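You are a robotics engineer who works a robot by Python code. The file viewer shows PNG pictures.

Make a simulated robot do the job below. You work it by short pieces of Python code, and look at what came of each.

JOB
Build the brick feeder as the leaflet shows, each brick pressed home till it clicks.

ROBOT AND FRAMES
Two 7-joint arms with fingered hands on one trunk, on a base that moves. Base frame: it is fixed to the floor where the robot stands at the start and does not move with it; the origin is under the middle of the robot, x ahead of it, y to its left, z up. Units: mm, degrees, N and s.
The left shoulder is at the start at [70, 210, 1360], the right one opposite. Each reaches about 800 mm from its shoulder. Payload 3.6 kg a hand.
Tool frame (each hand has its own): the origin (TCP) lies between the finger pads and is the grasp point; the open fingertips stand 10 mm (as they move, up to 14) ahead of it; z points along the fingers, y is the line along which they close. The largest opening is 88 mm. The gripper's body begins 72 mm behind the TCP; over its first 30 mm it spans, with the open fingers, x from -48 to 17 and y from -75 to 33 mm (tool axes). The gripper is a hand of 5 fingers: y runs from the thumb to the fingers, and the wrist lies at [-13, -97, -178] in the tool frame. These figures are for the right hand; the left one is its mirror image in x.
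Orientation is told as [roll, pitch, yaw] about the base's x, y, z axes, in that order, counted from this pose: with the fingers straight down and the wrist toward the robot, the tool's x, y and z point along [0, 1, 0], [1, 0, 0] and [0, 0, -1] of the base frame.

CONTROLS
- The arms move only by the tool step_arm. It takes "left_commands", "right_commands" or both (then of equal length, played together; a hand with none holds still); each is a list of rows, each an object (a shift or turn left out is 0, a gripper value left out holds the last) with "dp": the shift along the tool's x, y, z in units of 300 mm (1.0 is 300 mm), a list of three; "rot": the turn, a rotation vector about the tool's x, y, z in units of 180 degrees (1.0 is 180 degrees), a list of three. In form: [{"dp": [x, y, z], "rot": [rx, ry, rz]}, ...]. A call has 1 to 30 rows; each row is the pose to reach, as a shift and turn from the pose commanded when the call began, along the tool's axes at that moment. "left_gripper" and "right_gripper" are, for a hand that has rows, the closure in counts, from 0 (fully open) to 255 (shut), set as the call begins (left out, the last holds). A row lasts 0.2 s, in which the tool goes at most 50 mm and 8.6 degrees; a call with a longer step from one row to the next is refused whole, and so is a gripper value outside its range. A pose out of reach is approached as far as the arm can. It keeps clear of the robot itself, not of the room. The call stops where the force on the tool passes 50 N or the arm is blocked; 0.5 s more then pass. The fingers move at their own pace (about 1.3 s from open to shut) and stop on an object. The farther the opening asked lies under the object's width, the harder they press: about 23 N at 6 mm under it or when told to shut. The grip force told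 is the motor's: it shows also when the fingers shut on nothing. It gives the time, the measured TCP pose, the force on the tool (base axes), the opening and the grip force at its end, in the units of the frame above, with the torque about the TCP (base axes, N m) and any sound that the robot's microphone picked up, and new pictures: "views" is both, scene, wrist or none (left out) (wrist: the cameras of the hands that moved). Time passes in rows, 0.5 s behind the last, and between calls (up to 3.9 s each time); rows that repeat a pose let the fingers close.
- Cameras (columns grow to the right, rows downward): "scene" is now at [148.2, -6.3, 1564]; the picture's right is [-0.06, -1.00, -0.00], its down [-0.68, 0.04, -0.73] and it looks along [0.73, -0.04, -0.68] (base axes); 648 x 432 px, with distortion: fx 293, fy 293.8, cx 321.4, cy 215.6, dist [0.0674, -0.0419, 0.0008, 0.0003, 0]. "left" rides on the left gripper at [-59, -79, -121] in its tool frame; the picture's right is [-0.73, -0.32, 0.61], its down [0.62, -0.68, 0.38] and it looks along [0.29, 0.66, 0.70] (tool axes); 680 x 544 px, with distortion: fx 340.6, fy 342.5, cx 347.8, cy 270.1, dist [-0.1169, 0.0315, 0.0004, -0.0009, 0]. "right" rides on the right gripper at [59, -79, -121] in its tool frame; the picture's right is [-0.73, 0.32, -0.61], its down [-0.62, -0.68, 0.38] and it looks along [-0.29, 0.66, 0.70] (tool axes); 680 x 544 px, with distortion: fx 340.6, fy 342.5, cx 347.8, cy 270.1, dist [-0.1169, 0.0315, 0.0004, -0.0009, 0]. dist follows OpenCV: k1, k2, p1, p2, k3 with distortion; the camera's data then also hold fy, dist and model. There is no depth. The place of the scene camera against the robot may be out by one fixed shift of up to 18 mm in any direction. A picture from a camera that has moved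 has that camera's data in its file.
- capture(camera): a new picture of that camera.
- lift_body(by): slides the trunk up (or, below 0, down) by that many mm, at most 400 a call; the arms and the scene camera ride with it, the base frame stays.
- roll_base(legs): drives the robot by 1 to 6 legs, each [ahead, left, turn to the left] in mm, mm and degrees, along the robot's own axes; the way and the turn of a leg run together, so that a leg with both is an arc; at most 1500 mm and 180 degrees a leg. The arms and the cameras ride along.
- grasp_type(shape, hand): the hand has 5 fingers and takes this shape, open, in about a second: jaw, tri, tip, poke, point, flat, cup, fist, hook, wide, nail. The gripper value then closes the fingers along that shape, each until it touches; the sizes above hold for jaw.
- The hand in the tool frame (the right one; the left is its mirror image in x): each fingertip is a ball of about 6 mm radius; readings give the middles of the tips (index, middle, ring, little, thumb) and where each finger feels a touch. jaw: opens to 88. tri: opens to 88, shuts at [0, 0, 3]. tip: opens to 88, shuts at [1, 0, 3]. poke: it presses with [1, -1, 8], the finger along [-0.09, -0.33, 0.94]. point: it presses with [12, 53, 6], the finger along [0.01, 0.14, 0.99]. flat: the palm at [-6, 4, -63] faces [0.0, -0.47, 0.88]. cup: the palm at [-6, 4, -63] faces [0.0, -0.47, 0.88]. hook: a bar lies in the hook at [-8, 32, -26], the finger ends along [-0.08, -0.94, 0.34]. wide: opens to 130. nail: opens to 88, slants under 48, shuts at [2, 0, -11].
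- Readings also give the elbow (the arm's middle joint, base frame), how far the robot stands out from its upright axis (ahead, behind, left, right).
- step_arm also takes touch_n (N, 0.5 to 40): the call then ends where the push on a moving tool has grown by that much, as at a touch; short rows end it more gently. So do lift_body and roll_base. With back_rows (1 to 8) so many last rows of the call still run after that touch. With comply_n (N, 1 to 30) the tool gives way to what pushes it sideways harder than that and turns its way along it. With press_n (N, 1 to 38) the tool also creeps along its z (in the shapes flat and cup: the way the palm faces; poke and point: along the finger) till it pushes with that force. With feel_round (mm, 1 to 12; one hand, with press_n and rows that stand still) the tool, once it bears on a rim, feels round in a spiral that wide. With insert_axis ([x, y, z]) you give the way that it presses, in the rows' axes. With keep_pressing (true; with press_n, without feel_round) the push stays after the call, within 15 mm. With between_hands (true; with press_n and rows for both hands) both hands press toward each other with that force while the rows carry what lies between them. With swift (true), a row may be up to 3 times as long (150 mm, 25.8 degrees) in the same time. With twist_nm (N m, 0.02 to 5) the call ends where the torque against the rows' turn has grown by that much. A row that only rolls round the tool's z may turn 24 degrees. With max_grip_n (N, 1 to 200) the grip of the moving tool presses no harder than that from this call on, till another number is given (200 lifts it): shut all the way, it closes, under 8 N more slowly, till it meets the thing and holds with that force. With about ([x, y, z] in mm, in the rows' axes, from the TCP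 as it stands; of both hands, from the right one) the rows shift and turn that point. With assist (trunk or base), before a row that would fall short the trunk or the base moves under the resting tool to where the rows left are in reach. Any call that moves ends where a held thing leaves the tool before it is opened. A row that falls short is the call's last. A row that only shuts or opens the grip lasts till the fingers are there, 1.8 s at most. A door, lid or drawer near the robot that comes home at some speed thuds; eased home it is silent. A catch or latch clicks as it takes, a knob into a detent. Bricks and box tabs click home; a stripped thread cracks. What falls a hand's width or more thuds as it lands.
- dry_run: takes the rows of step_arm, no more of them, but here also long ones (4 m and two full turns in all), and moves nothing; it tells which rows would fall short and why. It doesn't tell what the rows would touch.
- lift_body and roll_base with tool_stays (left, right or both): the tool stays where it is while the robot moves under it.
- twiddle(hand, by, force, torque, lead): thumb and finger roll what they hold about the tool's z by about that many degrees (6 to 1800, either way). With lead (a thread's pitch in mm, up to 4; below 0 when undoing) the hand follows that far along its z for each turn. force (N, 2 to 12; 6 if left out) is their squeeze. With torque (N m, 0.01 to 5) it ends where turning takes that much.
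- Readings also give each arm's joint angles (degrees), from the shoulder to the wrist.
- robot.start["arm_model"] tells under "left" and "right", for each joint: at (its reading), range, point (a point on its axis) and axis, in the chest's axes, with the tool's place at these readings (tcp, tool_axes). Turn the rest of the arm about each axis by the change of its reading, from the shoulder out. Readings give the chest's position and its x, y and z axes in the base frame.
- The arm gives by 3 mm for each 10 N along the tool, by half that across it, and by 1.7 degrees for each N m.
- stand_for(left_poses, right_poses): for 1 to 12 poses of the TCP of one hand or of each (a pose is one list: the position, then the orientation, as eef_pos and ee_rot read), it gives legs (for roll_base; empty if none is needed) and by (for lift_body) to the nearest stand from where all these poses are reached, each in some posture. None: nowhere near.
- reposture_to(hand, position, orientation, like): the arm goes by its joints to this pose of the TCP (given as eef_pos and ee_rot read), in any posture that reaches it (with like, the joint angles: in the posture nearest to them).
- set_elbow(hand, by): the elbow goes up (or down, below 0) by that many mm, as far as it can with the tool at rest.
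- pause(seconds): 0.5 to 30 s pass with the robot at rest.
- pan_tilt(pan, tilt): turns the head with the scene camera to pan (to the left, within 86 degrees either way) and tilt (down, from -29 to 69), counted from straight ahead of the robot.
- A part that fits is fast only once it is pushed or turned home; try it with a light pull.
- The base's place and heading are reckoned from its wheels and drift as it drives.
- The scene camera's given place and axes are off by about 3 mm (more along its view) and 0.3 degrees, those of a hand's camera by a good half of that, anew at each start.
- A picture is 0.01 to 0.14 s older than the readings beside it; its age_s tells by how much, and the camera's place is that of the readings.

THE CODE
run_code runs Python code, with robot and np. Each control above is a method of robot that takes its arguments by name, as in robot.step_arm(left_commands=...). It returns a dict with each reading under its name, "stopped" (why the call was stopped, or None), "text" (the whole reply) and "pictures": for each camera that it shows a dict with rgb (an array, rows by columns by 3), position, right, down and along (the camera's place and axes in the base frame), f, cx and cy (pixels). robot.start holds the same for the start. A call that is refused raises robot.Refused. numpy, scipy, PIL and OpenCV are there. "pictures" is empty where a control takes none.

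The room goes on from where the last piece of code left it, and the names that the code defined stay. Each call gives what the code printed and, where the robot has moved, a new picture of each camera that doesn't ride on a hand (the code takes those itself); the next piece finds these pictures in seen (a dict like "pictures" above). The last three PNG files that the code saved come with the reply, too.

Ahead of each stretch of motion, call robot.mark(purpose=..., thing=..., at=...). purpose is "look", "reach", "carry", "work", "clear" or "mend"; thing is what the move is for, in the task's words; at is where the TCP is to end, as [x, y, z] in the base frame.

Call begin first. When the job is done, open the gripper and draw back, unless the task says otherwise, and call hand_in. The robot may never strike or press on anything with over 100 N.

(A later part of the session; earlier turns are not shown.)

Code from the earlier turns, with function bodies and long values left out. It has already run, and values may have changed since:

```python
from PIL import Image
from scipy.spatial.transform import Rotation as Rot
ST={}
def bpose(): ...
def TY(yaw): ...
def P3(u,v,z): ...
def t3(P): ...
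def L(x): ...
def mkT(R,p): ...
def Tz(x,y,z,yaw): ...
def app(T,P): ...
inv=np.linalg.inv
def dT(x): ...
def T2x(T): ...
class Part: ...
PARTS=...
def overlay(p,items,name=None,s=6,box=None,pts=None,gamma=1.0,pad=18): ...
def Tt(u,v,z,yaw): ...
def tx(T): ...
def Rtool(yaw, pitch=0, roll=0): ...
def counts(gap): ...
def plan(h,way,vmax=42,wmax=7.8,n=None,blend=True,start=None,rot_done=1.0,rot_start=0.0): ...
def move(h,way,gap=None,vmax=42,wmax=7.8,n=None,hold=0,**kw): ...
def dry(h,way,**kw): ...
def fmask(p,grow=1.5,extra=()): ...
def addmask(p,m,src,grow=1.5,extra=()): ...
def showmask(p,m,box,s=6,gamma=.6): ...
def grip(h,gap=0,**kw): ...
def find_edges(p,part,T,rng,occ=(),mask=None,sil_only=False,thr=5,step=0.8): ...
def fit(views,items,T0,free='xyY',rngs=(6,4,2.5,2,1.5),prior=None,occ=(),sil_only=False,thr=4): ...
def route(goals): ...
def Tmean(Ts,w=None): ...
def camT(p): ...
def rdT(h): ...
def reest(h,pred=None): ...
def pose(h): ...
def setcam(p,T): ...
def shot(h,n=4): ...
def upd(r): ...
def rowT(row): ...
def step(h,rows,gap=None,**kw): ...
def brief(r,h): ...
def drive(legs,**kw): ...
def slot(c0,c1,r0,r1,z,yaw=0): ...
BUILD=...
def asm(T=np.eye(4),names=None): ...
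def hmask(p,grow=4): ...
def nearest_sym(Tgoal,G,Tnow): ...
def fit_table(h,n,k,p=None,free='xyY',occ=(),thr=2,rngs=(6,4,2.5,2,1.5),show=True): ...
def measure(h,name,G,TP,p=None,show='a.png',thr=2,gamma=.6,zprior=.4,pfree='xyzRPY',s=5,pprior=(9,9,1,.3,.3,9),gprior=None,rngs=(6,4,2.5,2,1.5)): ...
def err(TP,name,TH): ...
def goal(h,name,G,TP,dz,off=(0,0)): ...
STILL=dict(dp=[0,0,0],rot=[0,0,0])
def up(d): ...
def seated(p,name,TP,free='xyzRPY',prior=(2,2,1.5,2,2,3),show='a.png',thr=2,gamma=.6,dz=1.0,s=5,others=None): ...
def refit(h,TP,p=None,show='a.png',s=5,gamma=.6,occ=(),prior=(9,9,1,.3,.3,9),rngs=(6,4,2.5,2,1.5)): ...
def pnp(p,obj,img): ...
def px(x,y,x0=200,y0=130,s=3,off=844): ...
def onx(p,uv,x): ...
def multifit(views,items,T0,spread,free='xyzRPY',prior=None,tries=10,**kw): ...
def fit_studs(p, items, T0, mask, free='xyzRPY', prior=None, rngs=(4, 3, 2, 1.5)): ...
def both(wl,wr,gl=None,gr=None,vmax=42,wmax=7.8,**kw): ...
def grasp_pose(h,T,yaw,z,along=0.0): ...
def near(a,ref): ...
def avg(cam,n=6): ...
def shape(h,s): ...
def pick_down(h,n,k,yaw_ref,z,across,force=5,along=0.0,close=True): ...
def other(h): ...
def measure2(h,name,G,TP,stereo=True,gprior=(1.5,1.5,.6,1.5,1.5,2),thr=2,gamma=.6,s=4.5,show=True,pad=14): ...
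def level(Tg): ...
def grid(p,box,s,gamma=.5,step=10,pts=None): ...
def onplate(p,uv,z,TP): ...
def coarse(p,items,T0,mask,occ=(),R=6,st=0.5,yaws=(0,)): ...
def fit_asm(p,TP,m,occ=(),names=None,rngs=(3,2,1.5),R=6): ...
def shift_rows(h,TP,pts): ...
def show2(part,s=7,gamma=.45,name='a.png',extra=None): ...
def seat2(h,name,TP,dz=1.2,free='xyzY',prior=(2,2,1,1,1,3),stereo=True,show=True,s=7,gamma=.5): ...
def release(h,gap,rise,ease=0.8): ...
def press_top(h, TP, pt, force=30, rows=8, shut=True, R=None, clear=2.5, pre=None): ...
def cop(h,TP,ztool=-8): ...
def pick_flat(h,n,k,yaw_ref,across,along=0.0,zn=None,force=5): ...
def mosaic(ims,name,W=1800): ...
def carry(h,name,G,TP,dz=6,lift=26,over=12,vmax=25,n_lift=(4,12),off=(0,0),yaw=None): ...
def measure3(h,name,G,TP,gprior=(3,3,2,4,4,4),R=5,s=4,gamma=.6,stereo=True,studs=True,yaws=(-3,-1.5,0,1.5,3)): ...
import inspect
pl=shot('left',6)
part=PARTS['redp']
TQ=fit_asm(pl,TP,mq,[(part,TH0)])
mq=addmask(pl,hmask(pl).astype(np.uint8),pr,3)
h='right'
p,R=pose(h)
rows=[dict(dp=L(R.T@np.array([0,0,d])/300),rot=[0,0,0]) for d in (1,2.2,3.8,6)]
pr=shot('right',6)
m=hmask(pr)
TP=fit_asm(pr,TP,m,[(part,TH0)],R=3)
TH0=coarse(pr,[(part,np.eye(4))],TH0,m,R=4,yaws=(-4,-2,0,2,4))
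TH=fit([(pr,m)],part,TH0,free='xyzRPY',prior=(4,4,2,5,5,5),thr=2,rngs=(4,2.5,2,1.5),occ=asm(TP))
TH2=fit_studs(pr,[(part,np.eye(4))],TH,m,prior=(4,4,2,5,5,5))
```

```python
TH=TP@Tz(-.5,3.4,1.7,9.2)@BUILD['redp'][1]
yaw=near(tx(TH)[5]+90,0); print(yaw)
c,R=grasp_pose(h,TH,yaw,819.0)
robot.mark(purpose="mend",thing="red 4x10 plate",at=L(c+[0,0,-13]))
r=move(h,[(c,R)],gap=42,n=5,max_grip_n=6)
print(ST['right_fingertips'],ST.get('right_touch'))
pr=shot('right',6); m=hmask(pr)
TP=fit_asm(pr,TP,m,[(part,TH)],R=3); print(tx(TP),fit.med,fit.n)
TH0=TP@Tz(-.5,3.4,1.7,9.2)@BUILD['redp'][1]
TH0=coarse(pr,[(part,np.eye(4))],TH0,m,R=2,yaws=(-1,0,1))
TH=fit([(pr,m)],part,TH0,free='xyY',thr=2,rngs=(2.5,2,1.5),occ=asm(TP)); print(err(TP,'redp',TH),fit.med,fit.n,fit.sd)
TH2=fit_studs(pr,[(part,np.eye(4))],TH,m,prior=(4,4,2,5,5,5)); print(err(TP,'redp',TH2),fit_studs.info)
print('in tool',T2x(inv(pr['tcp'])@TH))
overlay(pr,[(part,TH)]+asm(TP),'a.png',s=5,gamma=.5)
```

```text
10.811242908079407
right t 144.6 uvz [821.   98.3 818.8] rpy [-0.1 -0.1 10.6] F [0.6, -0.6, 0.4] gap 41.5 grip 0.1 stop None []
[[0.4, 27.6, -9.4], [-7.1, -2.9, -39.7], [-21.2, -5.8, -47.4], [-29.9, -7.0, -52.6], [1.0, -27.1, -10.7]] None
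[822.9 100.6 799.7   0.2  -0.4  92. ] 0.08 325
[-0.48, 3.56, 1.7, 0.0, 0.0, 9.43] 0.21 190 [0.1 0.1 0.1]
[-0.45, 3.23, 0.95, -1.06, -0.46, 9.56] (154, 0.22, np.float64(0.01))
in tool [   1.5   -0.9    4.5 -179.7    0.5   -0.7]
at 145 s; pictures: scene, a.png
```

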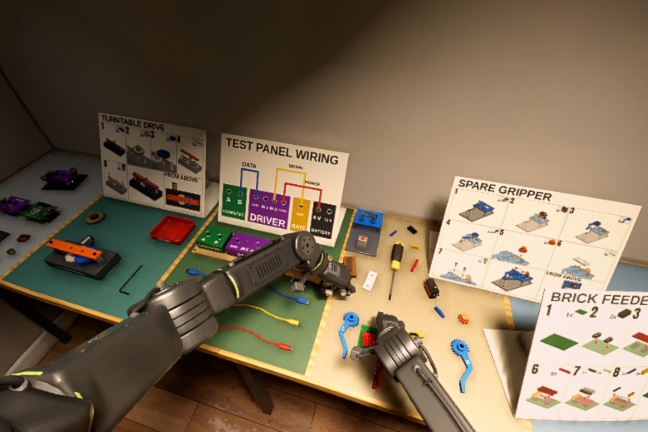

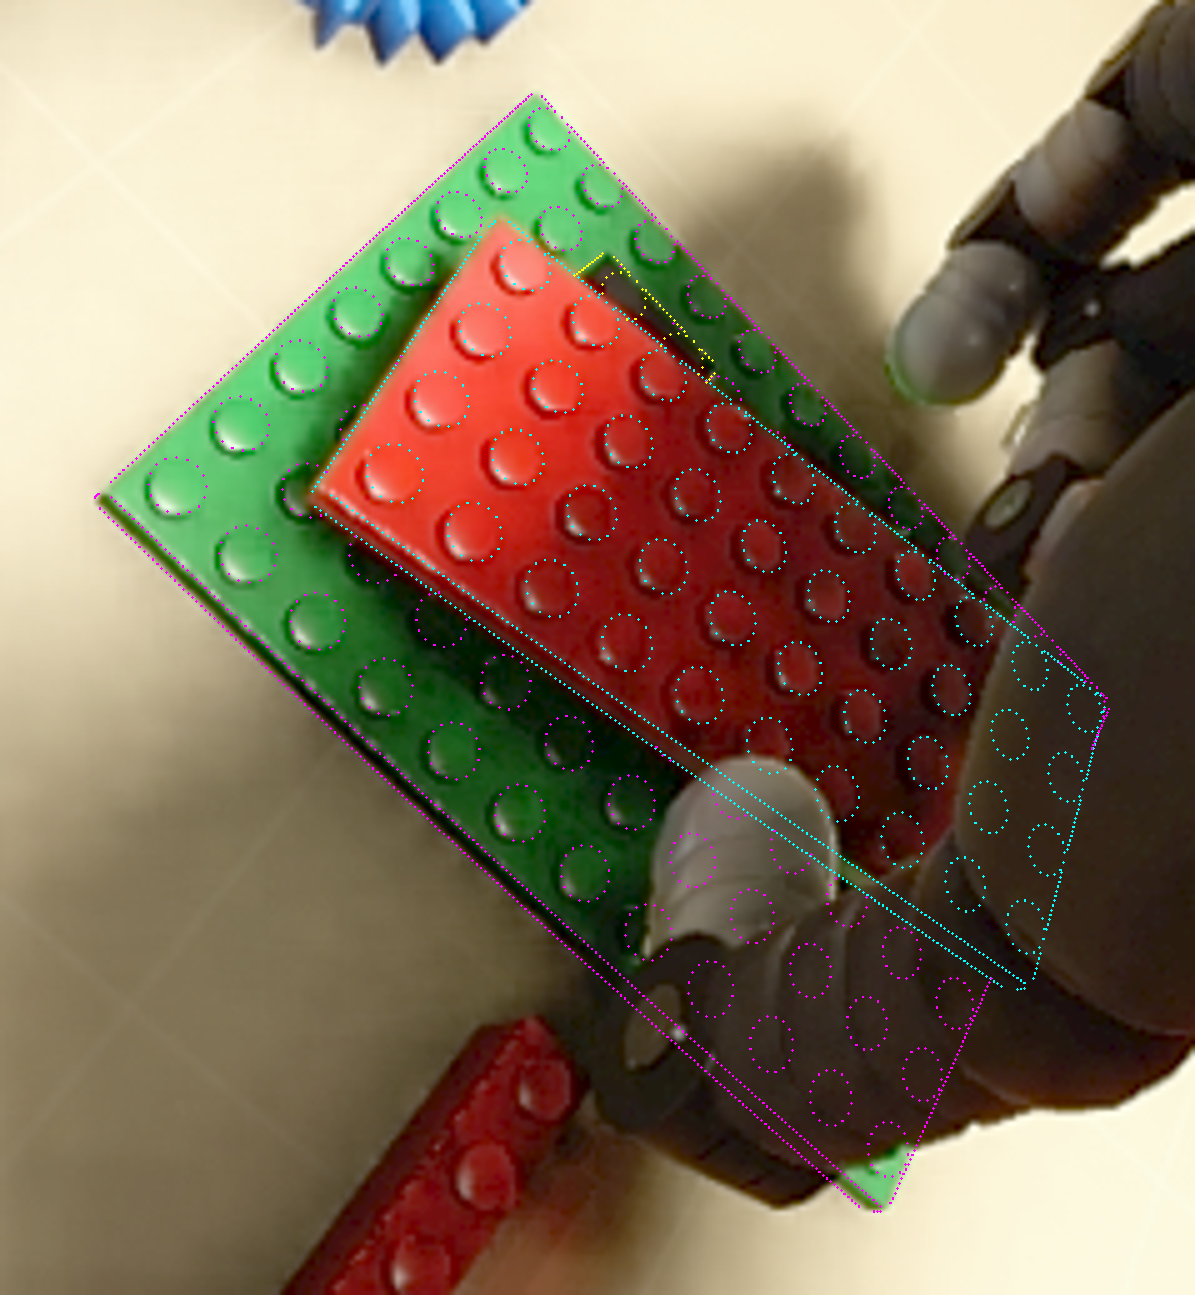

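```python
R=Rtool(near(tx(TH)[5]+90,0),-1.8,0)
c=app(TH,[0,0,1.4])-R@np.array([1.2,-0.3,-10.7])
print(t3(c))
move(h,[(c,R)],vmax=7)
print(ST['right_fingertips'],ST.get('right_touch'))
def held_fit(h,name,TH,TP,free='xyzRPY',prior=(2,2,1.5,3,3,2),R=2,s=5,out='a.png'):
    part=PARTS[BUILD[name][0]]
    p=shot(h,6); m=hmask(p)
    TP2=fit_asm(p,TP,m,[(part,TH)],R=3); print(' asm',tx(TP2),fit.med,fit.n)
    T0=TP2@inv(TP)@TH
    if R: T0=coarse(p,[(part,np.eye(4))],T0,m,R=R,yaws=(-1,0,1))
    T1=fit([(p,m)],part,T0,free=free,prior=prior,thr=2,rngs=(2.5,2,1.5),occ=asm(TP2)); print(' edge',err(TP2,name,T1),fit.med,fit.n)
    if len(part.studs)>=20:
        T2=fit_studs(p,[(part,np.eye(4))],T1,m,prior=prior); print(' stud',err(TP2,name,T2),fit_studs.info)
    print(' in tool',T2x(inv(p['tcp'])@T1))
    overlay(p,[(part,T1)]+asm(TP2),out,s=s,gamma=.5)
    return T1,TP2,p
TH,TP,pr=held_fit(h,'redp',TH,TP,free='xyY')
```

```text
[821.2  98.  805. ]
right t 145.7 uvz [821.2  97.8 805.2] rpy [ 0.  -1.7 11.4] F [0.1, -0.9, -0.2] gap 41.5 grip 0.0 stop None []
[[0.4, 27.6, -9.4], [-7.1, -2.9, -39.7], [-21.2, -5.8, -47.4], [-29.9, -7.0, -52.6], [1.0, -27.1, -10.7]] None
 asm [823.3 100.2 799.6   0.2  -0.4  91.7] 0.08 282
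 edge [-0.48, 3.6, 1.7, 0.0, 0.0, 9.45] 0.21 205
 stud [-0.41, 3.17, 1.17, -0.86, -0.13, 9.64] (130, 0.23, np.float64(0.01))
 in tool [   1.7   -0.6   -8.9 -178.1    0.3    0.3]
at 146 s; pictures: scene, a.png
```

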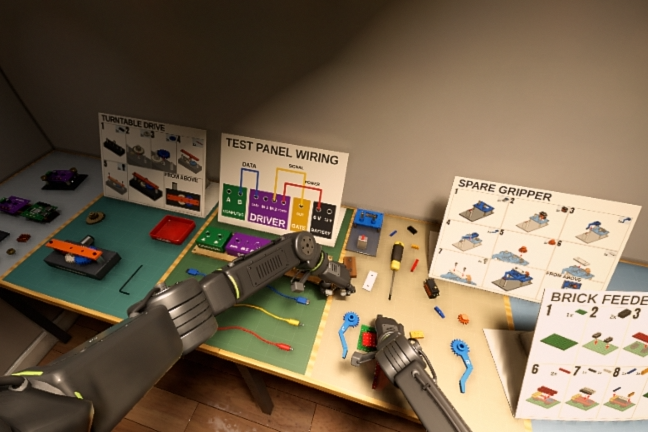

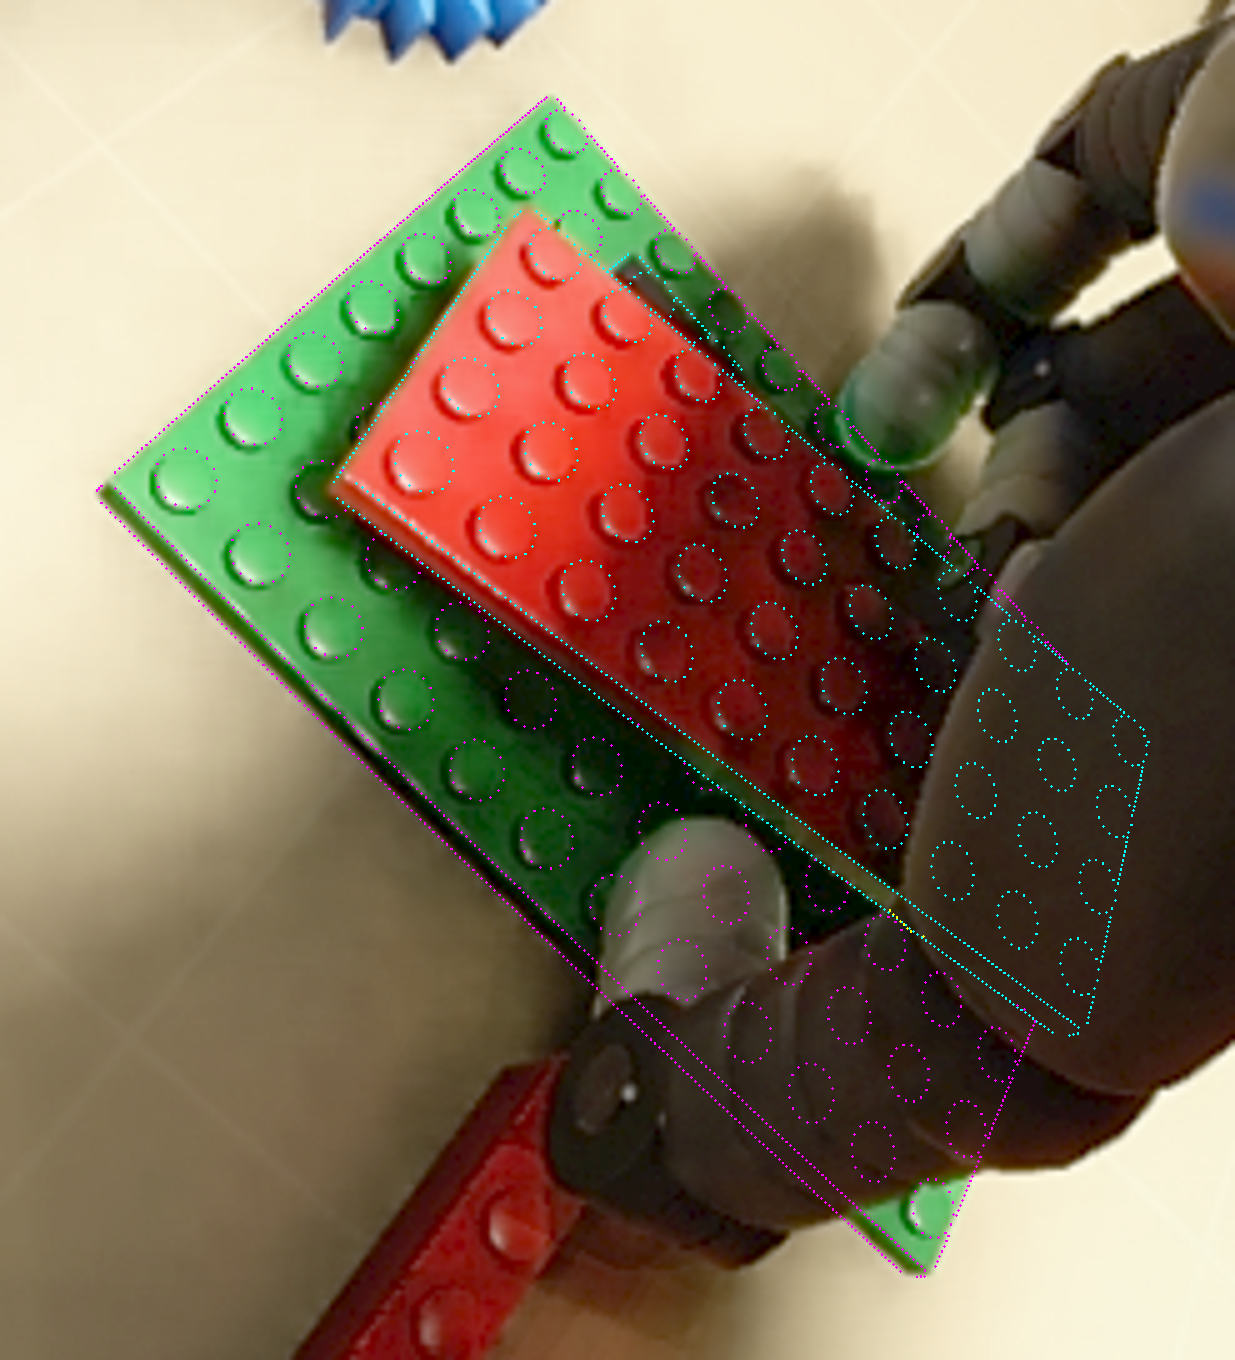

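```python
step(h,[STILL]*3,gap=0,max_grip_n=5); print(ST[h+'_fingertips'],ST.get(h+'_touch'))
TH,TP,pr=held_fit(h,'redp',TH,TP)
G=inv(pr['tcp'])@TH
```

```text
right t 147.3 uvz [821.2  97.7 805.3] rpy [ 0.  -1.7 11.5] F [0.1, 0.04, 0.01] gap 26.1 grip 5.4 stop None []
[[1.7, 18.7, -9.9], [-6.8, -2.6, -45.3], [-20.7, -5.7, -51.1], [-29.1, -7.1, -56.6], [1.7, -20.9, -12.1]] [[2.6, 14.5, -9.6], None, None, None, [1.6, -16.8, -10.8]]
 asm [823.4  99.3 799.7   0.2  -0.3  92.1] 0.08 313
 edge [0.42, 1.13, 0.49, 0.52, 0.14, 9.52] 0.19 152
 stud [0.41, 1.34, 1.04, -0.25, 0.64, 9.47] (122, 0.22, np.float64(0.01))
 in tool [   2.4    1.2   -7.7 -177.6    0.2   -0.1]
at 147 s; pictures: scene, a.png
```

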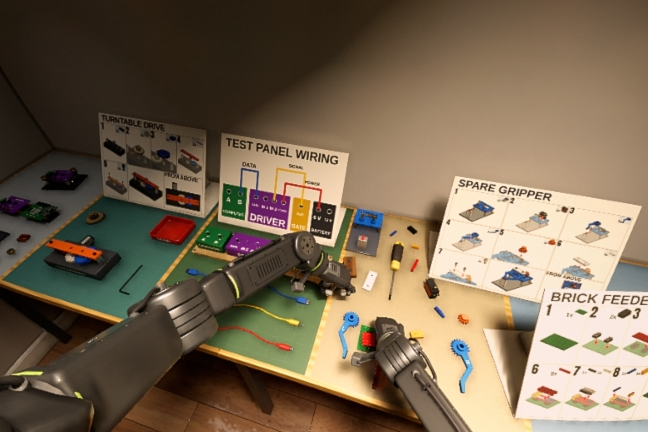

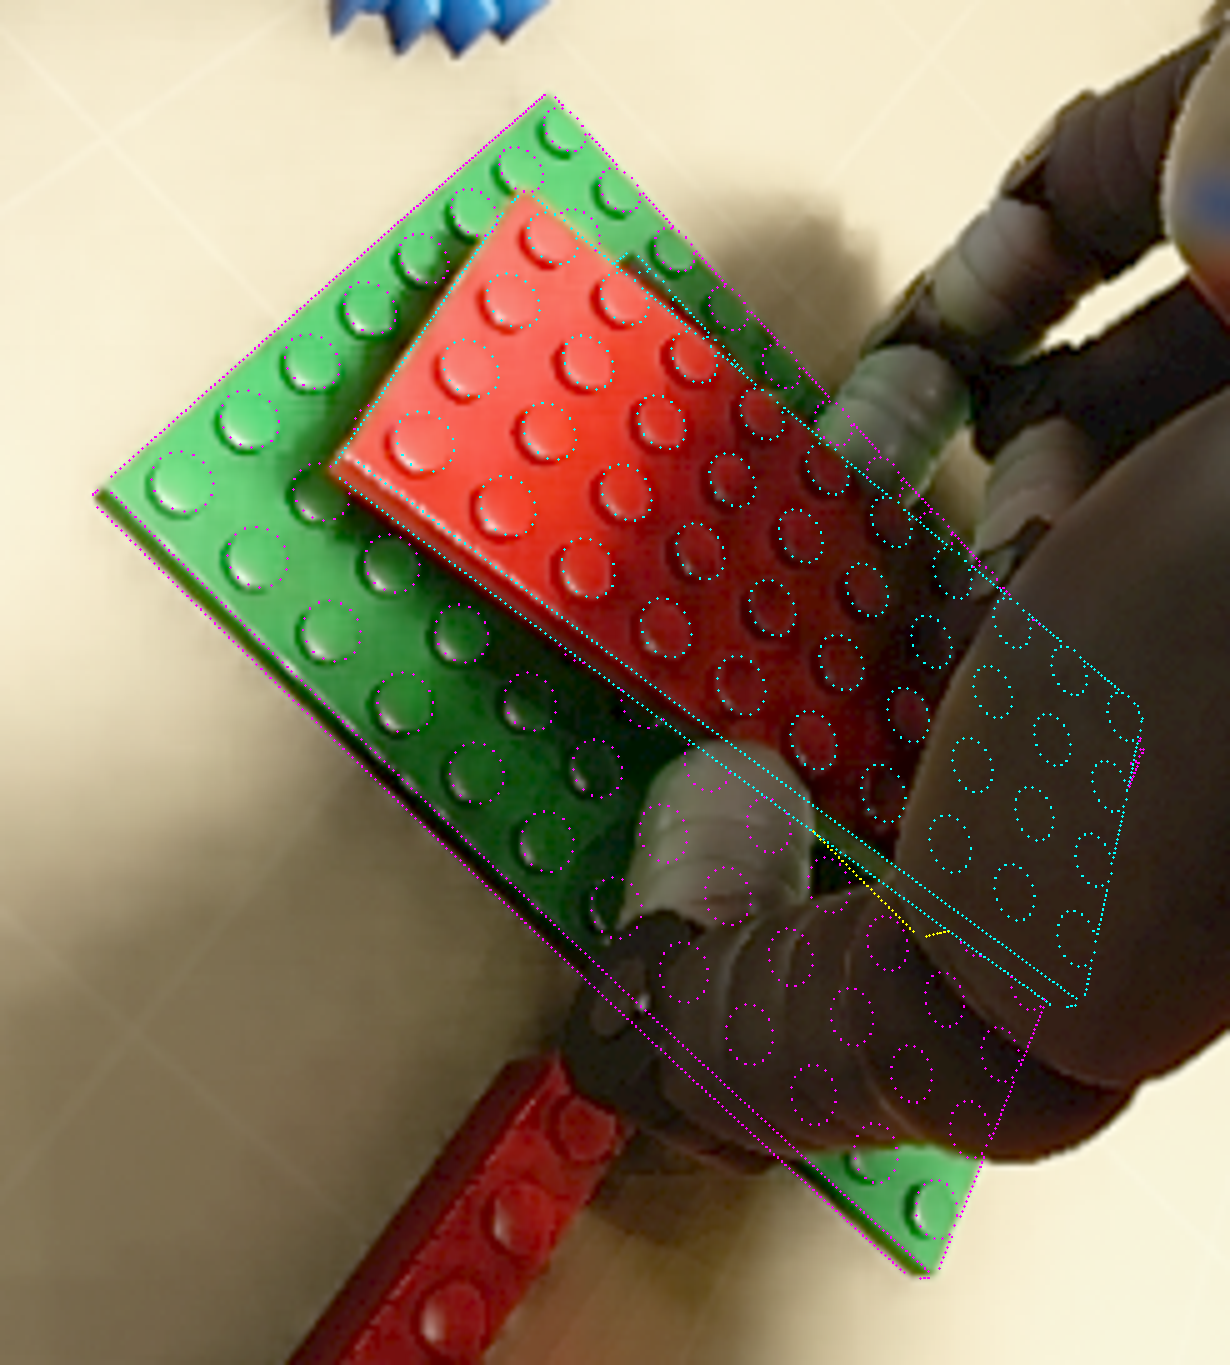

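```python
TH=TP@Tz(.4,1.35,1.1,9.5)@BUILD['redp'][1]; G=inv(pr['tcp'])@TH
Tg=goal(h,'redp',G,TP,3.4)
p,R=pose(h)
robot.mark(purpose="carry",thing="red 4x10 plate",at=L(Tg[:3,3]))
rows=[up(1.0),up(2.5)]
rr=plan(h,[(Tg[:3,3],Tg[:3,:3])],n=3,start=(p+[0,0,2.5],R))
for w in rr: w['dp']=L(np.array(w['dp'])+R.T@[0,0,2.5]/300)
step(h,rows+rr); print(ST[h+'_fingertips'],ST.get(h+'_touch'))
G,TP,e=measure3(h,'redp',G,TP,R=2,yaws=(-1,0,1))
```

```text
right t 148.9 uvz [820.7  98.5 806.7] rpy [-0.1 -1.8  1.9] F [-0.1, -0.9, 0.9] gap 26.2 grip 4.4 stop None []
[[1.7, 18.7, -9.9], [-6.8, -2.6, -46.9], [-21.3, -5.1, -53.2], [-31.0, -4.6, -57.8], [0.7, -21.4, -10.6]] [[2.0, 15.2, -10.6], None, None, None, [1.0, -16.4, -10.9]]
 plate [823.4  99.5 799.6   0.3  -0.3  92.1] 0.08 292 moved [ 0.  -0.2 -0.2  0.1 -0.   0. ]
 edges ERR [-0.27, 1.09, 3.26, 0.72, 1.3, 0.6] 0.27 [156, 180] sd [0.1 0.  0.1 0.3 0.2 0.1]
 studs ERR [-0.2, 0.84, 2.92, -0.03, 0.85, 0.83] (127, 0.23, np.float64(0.0))
 held [   2.3    0.6   -8.6 -178.    -0.4   -1.1] moved [-0.   0.4  0.3  0.2  0.7  1. ]
at 149 s; pictures: scene, a.png
```

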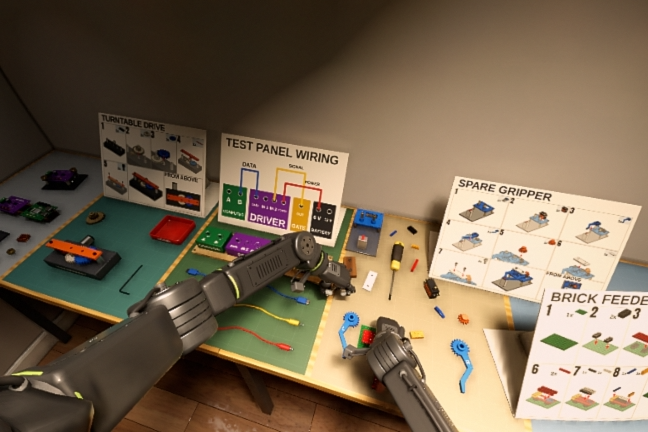

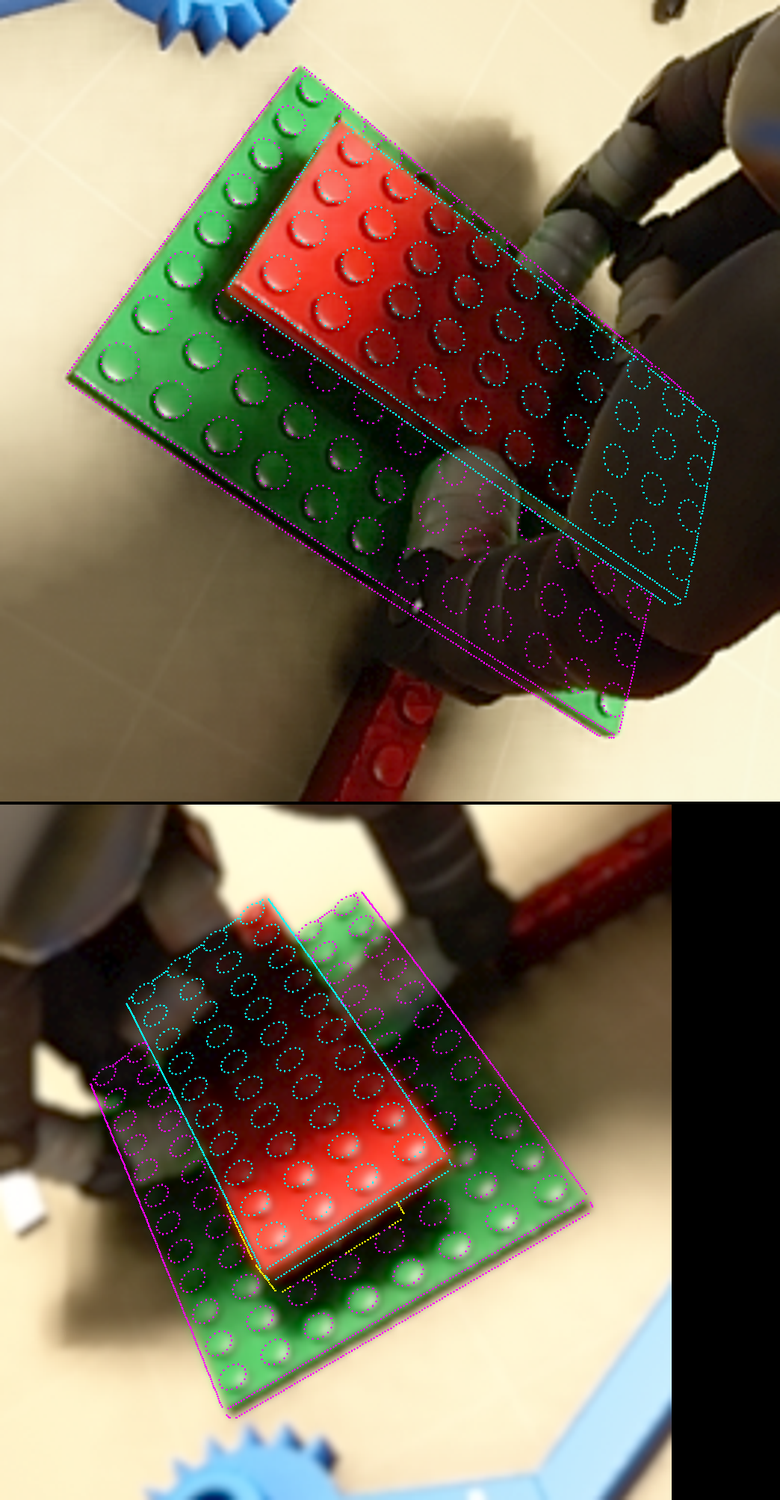

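```python
def correct(h,TP,name,e,dz_to,rot=True,via=None,**kw):
    """shift the tool so that the held part's error e (x,y,z,rx,ry,rz) becomes (0,0,dz_to)"""
    c=(TP@BUILD[name][1])[:3,3]+TP[:3,:3]@np.array(e[:3])
    Rz=Rot.from_rotvec(TP[:3,:3]@np.radians([-e[3] if rot=='all' else 0,-e[4] if rot=='all' else 0,-e[5]])).as_matrix() if rot else np.eye(3)
    p,R=pose(h); rows=[]
    for z in (via or [])+[dz_to]:
        p1=c+Rz@(p-c)+TP[:3,:3]@np.array([-e[0],-e[1],z-e[2]])
        rows.append(dict(dp=L(R.T@(p1-p)/300),rot=L(Rot.from_matrix(R.T@Rz@R).as_rotvec()/np.pi)))
    return step(h,rows,**kw)
correct(h,TP,'redp',[-.25,1.0,3.1,0,0,.7],0.3,via=[2.8,2.0,1.1])
print(ST[h+'_fingertips'],ST.get(h+'_touch'))
G,TP,e=measure3(h,'redp',G,TP,R=2,yaws=(-1,0,1))
```

```text
right t 149.9 uvz [820.8  99.4 803.8] rpy [-0.2 -1.9  1.2] F [-0.8, 0.6, -0.1] gap 26.7 grip 4.6 stop None []
[[2.3, 18.9, -11.0], [-6.8, -2.6, -46.9], [-21.4, -4.0, -54.4], [-31.0, -4.6, -57.8], [0.7, -21.4, -10.6]] [[2.8, 14.4, -10.0], None, None, None, [1.3, -17.1, -11.4]]
 plate [823.5  99.1 799.3   0.3  -0.4  92.3] 0.07 289 moved [ 0.2  0.4 -0.3  0.1 -0.1  0.2]
 edges ERR [-0.3, -0.14, 1.3, -0.62, -0.01, 0.22] 0.22 [147, 174] sd [0.1 0.  0.1 0.3 0.2 0.1]
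 studs ERR [-0.29, -0.35, 0.92, -1.27, 0.05, -0.03] (127, 0.21, np.float64(0.0))
 held [   2.3    0.5   -9.1 -179.1    0.6   -1. ] moved [-0.   0.1  0.5 -1.1 -1.  -0. ]
at 150 s; pictures: scene, a.png
```

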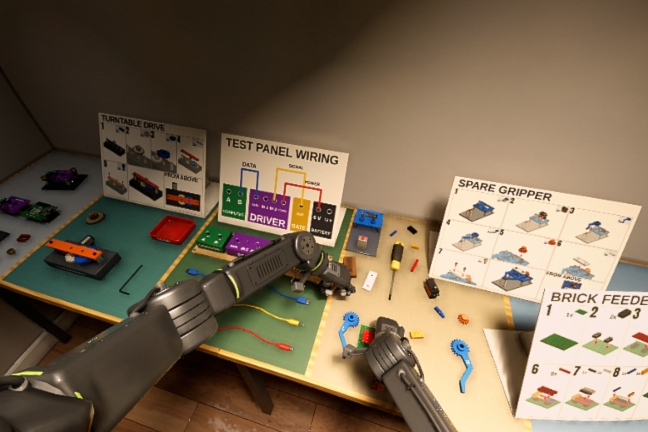

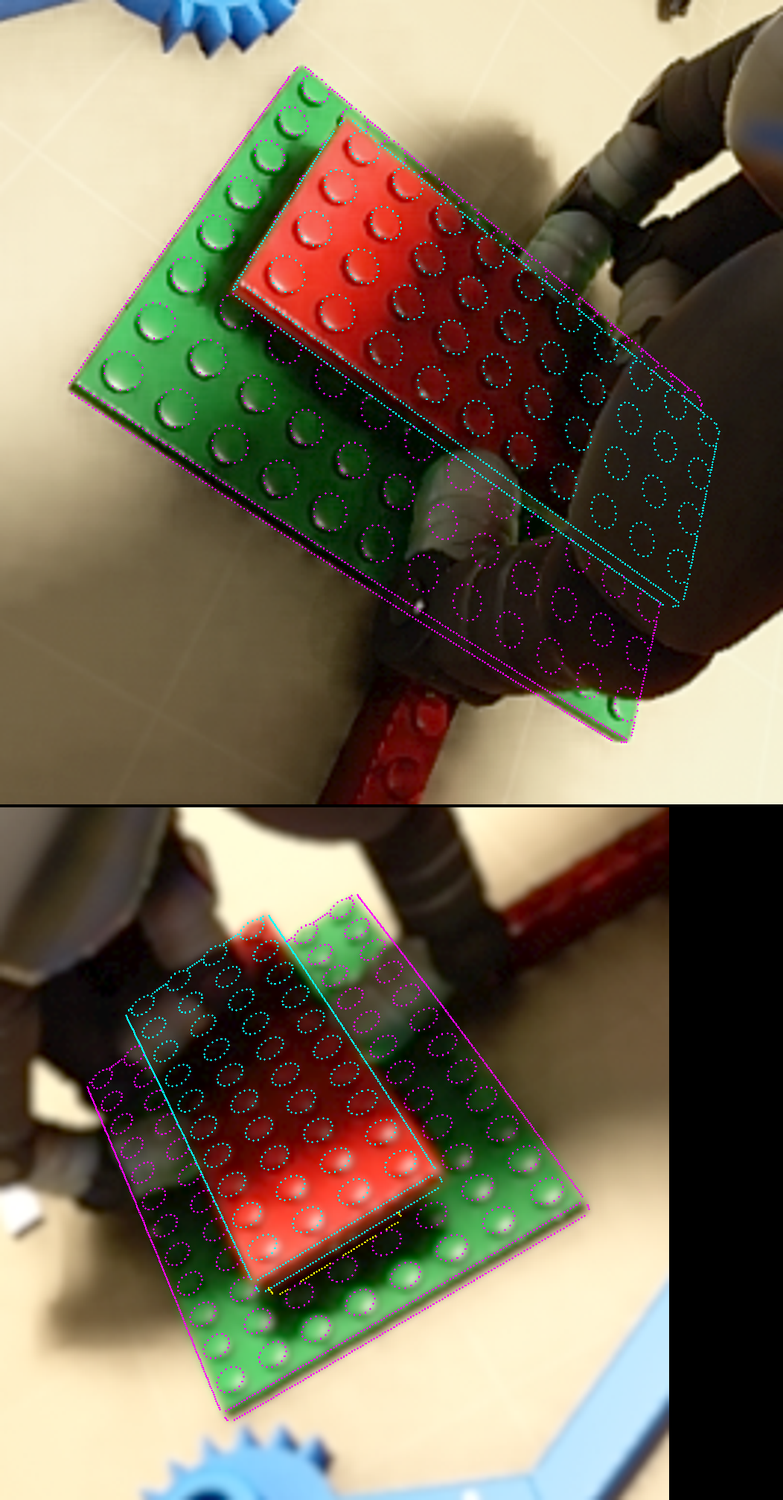

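```python
robot.mark(purpose="work",thing="red 4x10 plate",at=L(pose(h)[0]+[0,0,-1.5]))
step(h,shift_rows(h,TP,[(.15,.1,-.7),(.4,.25,-1.3),(.4,.25,-1.5)]))
print(ST[h+'_fingertips'],ST.get(h+'_touch'))
G,TP,e=measure3(h,'redp',G,TP,R=1,yaws=(0,))
```

```text
right t 150.5 uvz [821.   99.1 802.8] rpy [-0.3 -1.9  1.2] F [0.3, 0.1, 0.6] gap 26.8 grip 4.5 stop None []
[[2.3, 18.9, -11.0], [-6.8, -2.6, -46.9], [-21.4, -4.0, -54.4], [-31.0, -4.6, -57.8], [0.7, -21.4, -10.6]] [[1.4, 15.2, -11.6], None, None, None, [1.4, -17.0, -10.9]]
 plate [823.6  98.8 798.8   0.3  -0.4  92.3] 0.06 293 moved [ 0.1  0.3 -0.4 -0.  -0.   0.1]
 edges ERR [-0.4, -0.1, 1.23, -0.59, 0.21, 0.03] 0.24 [152, 167] sd [0.1 0.  0.1 0.3 0.2 0.1]
 studs ERR [-0.25, -0.35, 0.8, -1.6, -0.13, -0.08] (128, 0.23, np.float64(0.0))
 held [   2.3    0.5   -9.7 -179.4    0.8   -1. ] moved [-0.1  0.   0.5 -0.3 -0.2 -0. ]
at 151 s; pictures: scene, a.png
```

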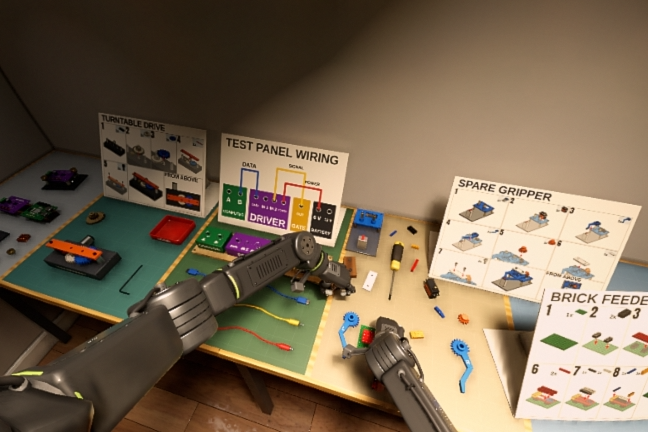

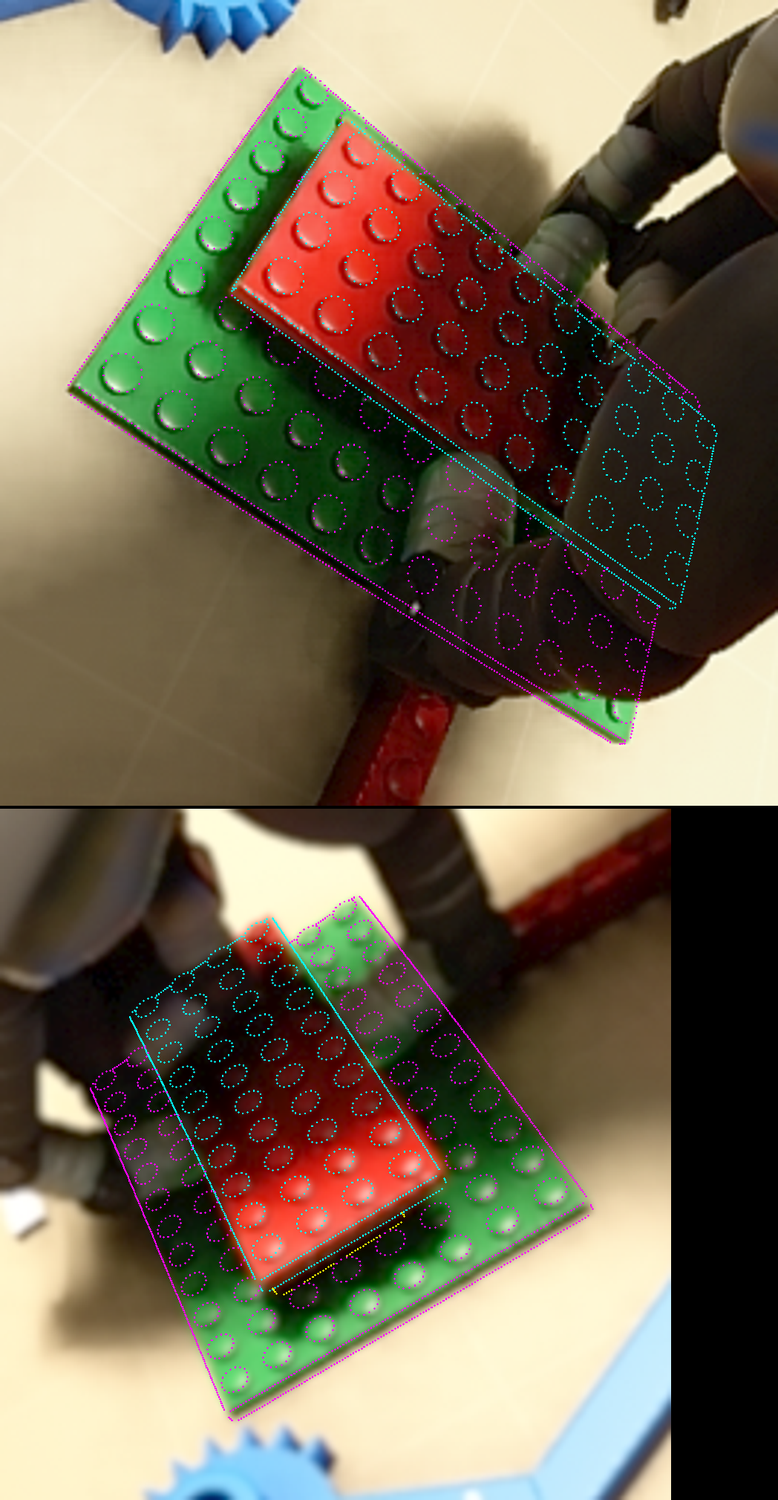

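```python
robot.mark(purpose="work",thing="red 4x10 plate",at=L(app(TP,[0,-4,14])))
r=step(h,[up(.8),up(1.0),up(4),up(11),up(16)],gap=39)
TP,e=seat2(h,'redp',TP,dz=1.2,s=4)
```

```text
right t 152.8 uvz [821.1  98.8 818.3] rpy [-0.3 -1.9  1.3] F [0.5, 0.3, -0.6] gap 38.5 grip 0.0 stop None []
 plate [823.3  98.8 799.8   0.1  -0.3  92.3] 0.09 307 moved [-0.3 -0.   1.  -0.2  0.1  0. ]
  redp 0.27 [186, 250] sd [0.1 0.  0.1 0.1] ERR [-0.45, -0.03, 1.21, 0.0, 0.0, -0.14]
at 153 s; pictures: scene, a.png
```

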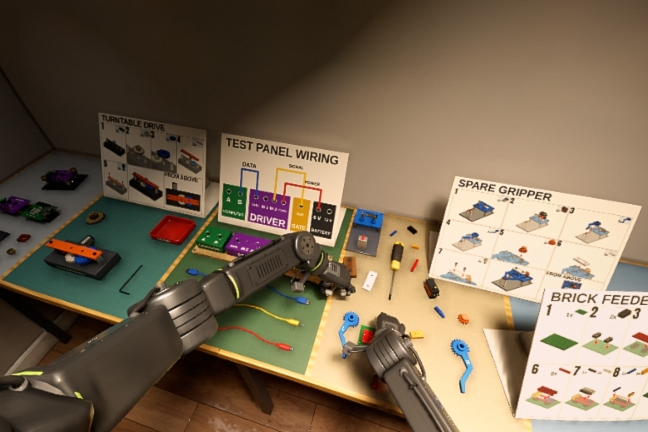

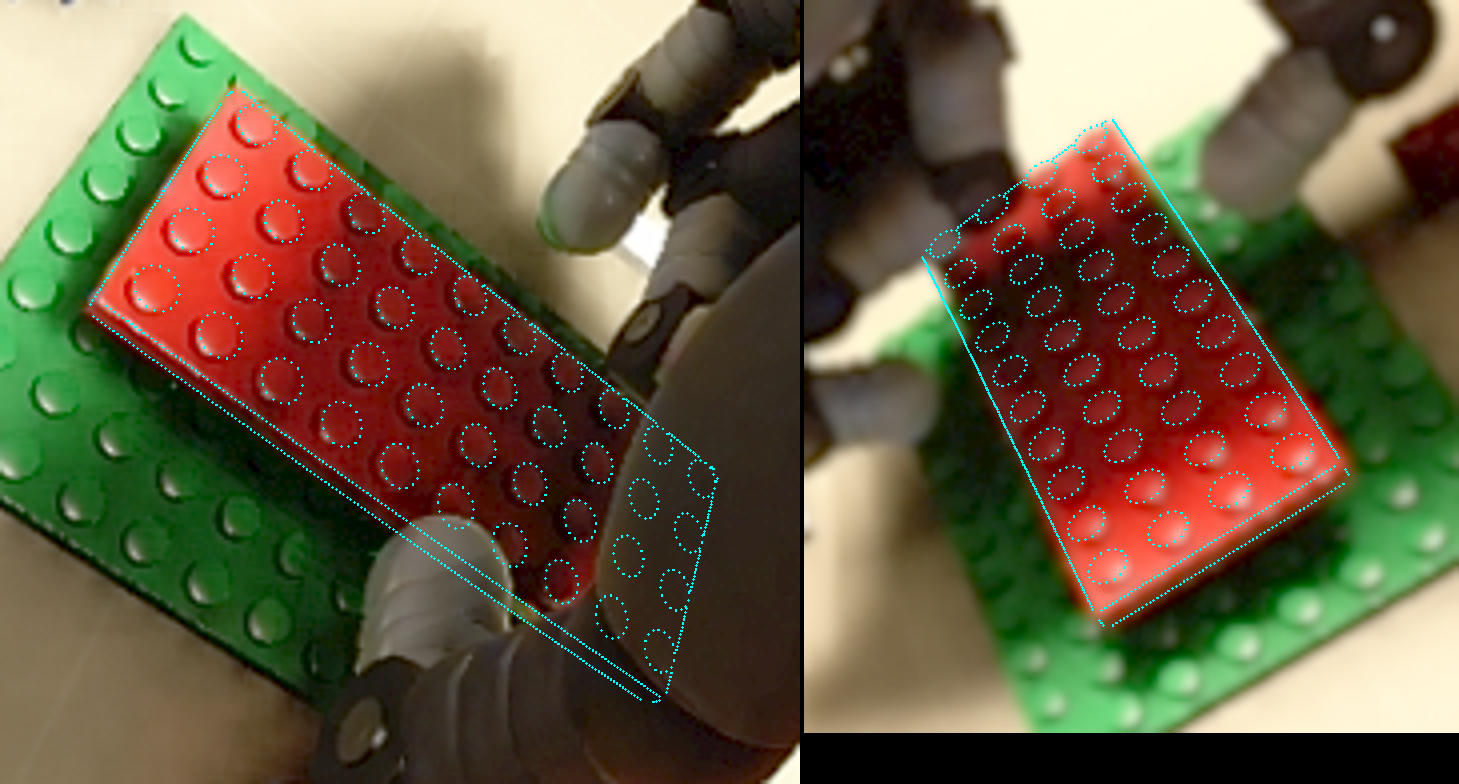

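```python
ok=press_top(h,TP,[0,-4,12.8+1.2+3.2+1.7],force=35,rows=9,R=Rtool(1.5),clear=3.0)
print(ok,cop(h,TP),ST[h+'_fingertips'])
```

```text
right t 154.2 uvz [820.7 105.8 816.8] rpy [0.1 0.1 1.4] F [0.14, 0.13, 0.14] gap 9.4 grip 0.2 stop None []
right t 156.4 uvz [821.4 106.1 810.3] rpy [ 0.6 -0.5  1.3] F [-3.47, -0.02, 23.62] gap 3.9 grip 8.4 stop None []
   [-4.3, 0.2, 34.5] [[4.7, 0.7, -8.7], None, None, None, [-0.1, -4.9, -9.3]]
False [-1.  -5.3] [[3.8, 3.0, -14.0], [-6.2, -3.8, -47.6], [-20.6, -6.2, -53.2], [-29.2, -5.4, -58.7], [1.4, -6.6, -13.9]]
at 156 s; pictures: scene
```

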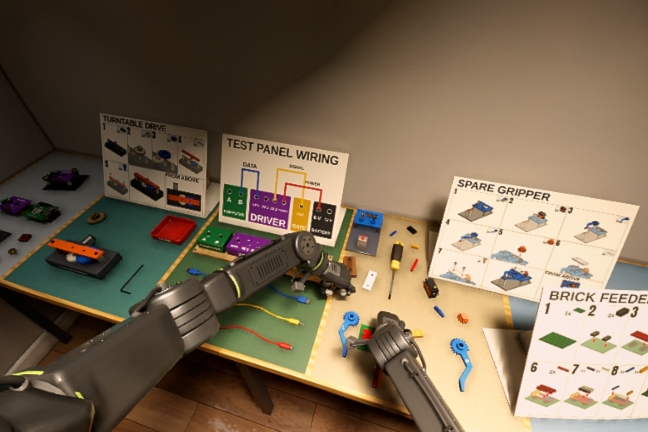

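```python
TP,e=seat2(h,'redp',TP,dz=0.8,free='xyzRPY',prior=(2,2,1.5,3,3,3),s=5)
print(ST[h+'_wrist_force'])
```

```text
plate [823.4  97.7 799.4   0.2  -0.3  92.2] 0.09 379 moved [ 0.1  1.1 -0.4  0.  -0.  -0.1]
  redp 0.27 [183, 153] sd [0.1 0.1 0.1 0.3 0.2 0.1] ERR [-0.25, 0.01, 0.77, 3.66, 0.13, -0.09]
[-4.3, 0.2, 34.5]
at 156 s; pictures: a.png
```

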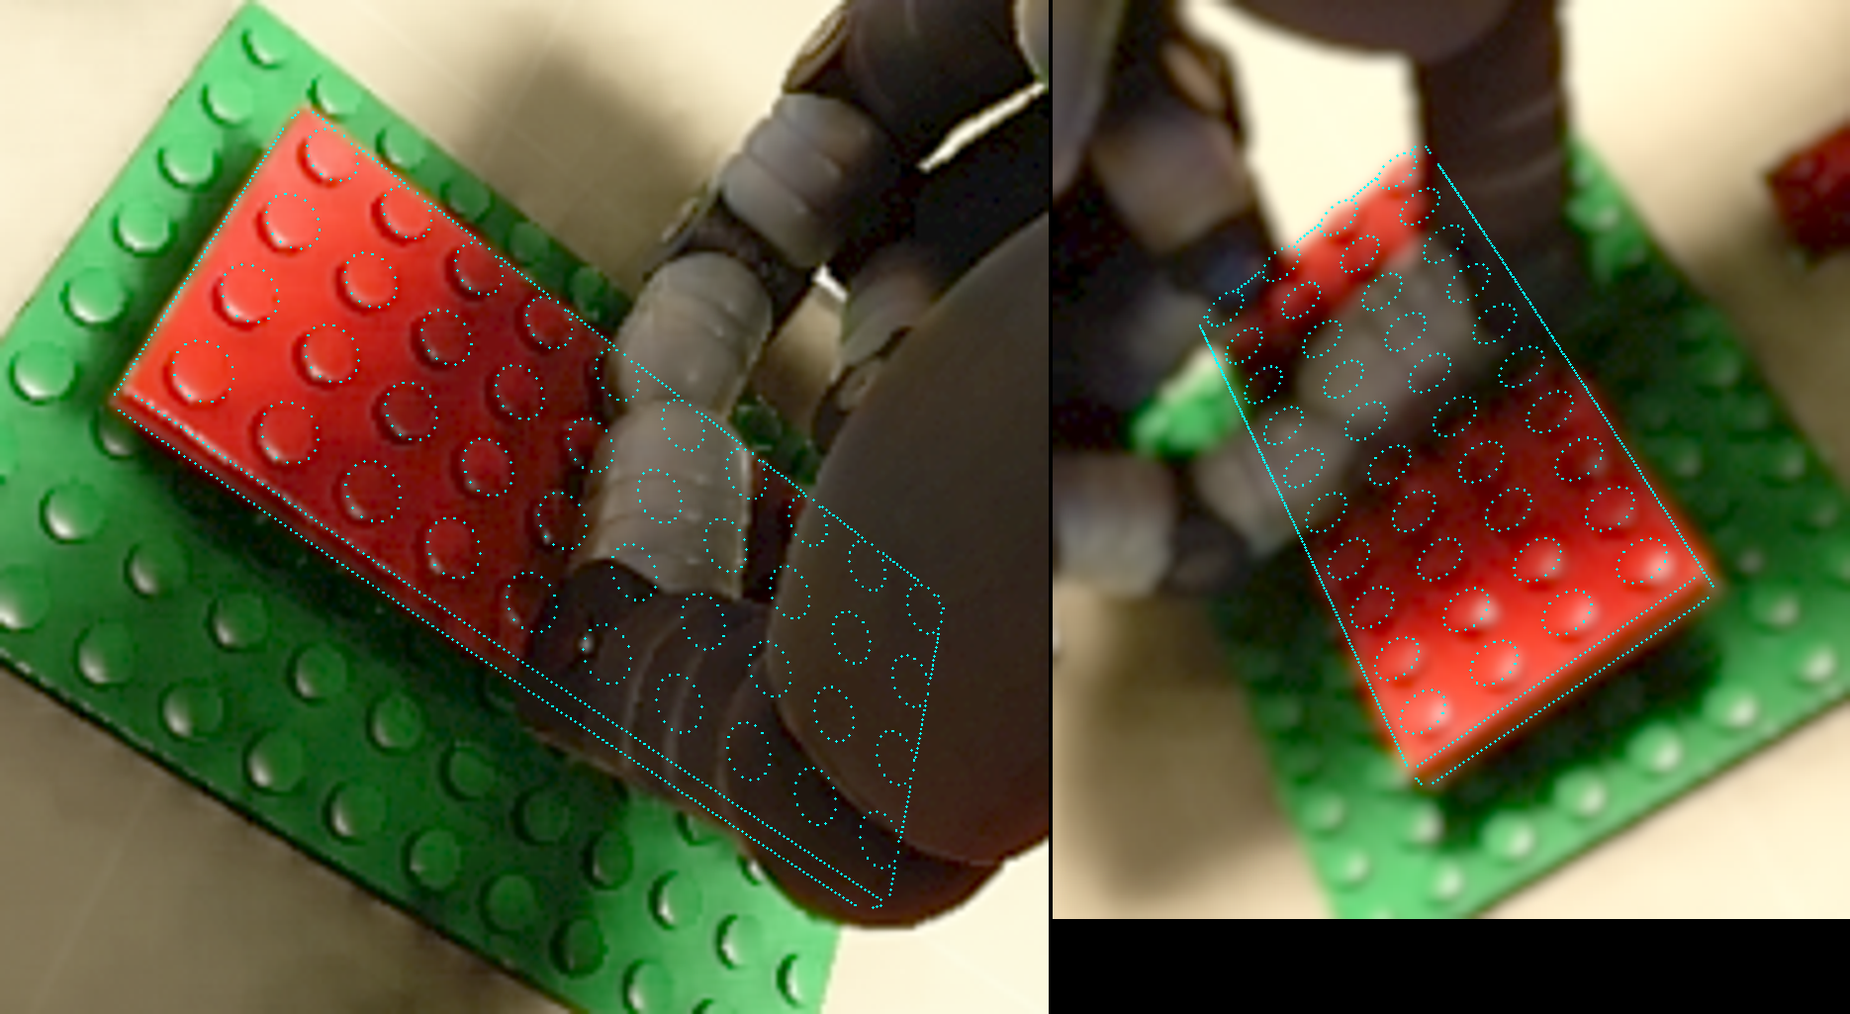

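```python
robot.mark(purpose="work",thing="red 4x10 plate",at=L(app(TP,[0,1,12])))
r=step(h,shift_rows(h,TP,[(0,0,7),(0,0,14),(.3,1.5,19),(.8,6.0,19.5)]))
TP,e=seat2(h,'redp',TP,dz=0.8,free='xyzRPY',prior=(2,2,1.5,3,3,3),s=4)
print(app(inv(TP),pose(h)[0]),ST[h+'_fingertips'],ST.get(h+'_touch'))
```

```text
right t 157.9 uvz [822.8 103.4 815.6] rpy [0.2 0.1 1.3] F [-0.1, -1.0, -0.2] gap 0.0 grip 8.2 stop stopped in row 4 (right hand): the held thing left the tool; the commanded pose is now the measured one ['stopped in row 4 (right hand): the held thing left the tool; the commanded pose is now the measured one']
 plate [824.4  98.8 798.8   0.2  -0.4  92.3] 0.08 384 moved [ 0.9 -1.1 -0.6 -0.  -0.1  0.1]
  redp 0.24 [201, 161] sd [0.1 0.1 0.1 0.3 0.2 0.1] ERR [-0.23, 0.09, 0.81, 3.05, 0.28, -0.33]
[-1.7 -4.5 16.7] [[4.0, 1.6, -11.0], [-7.1, -2.2, -48.4], [-20.8, -3.1, -54.4], [-30.7, -4.9, -58.7], [0.7, -6.0, -11.9]] None
at 158 s; pictures: scene, a.png
```

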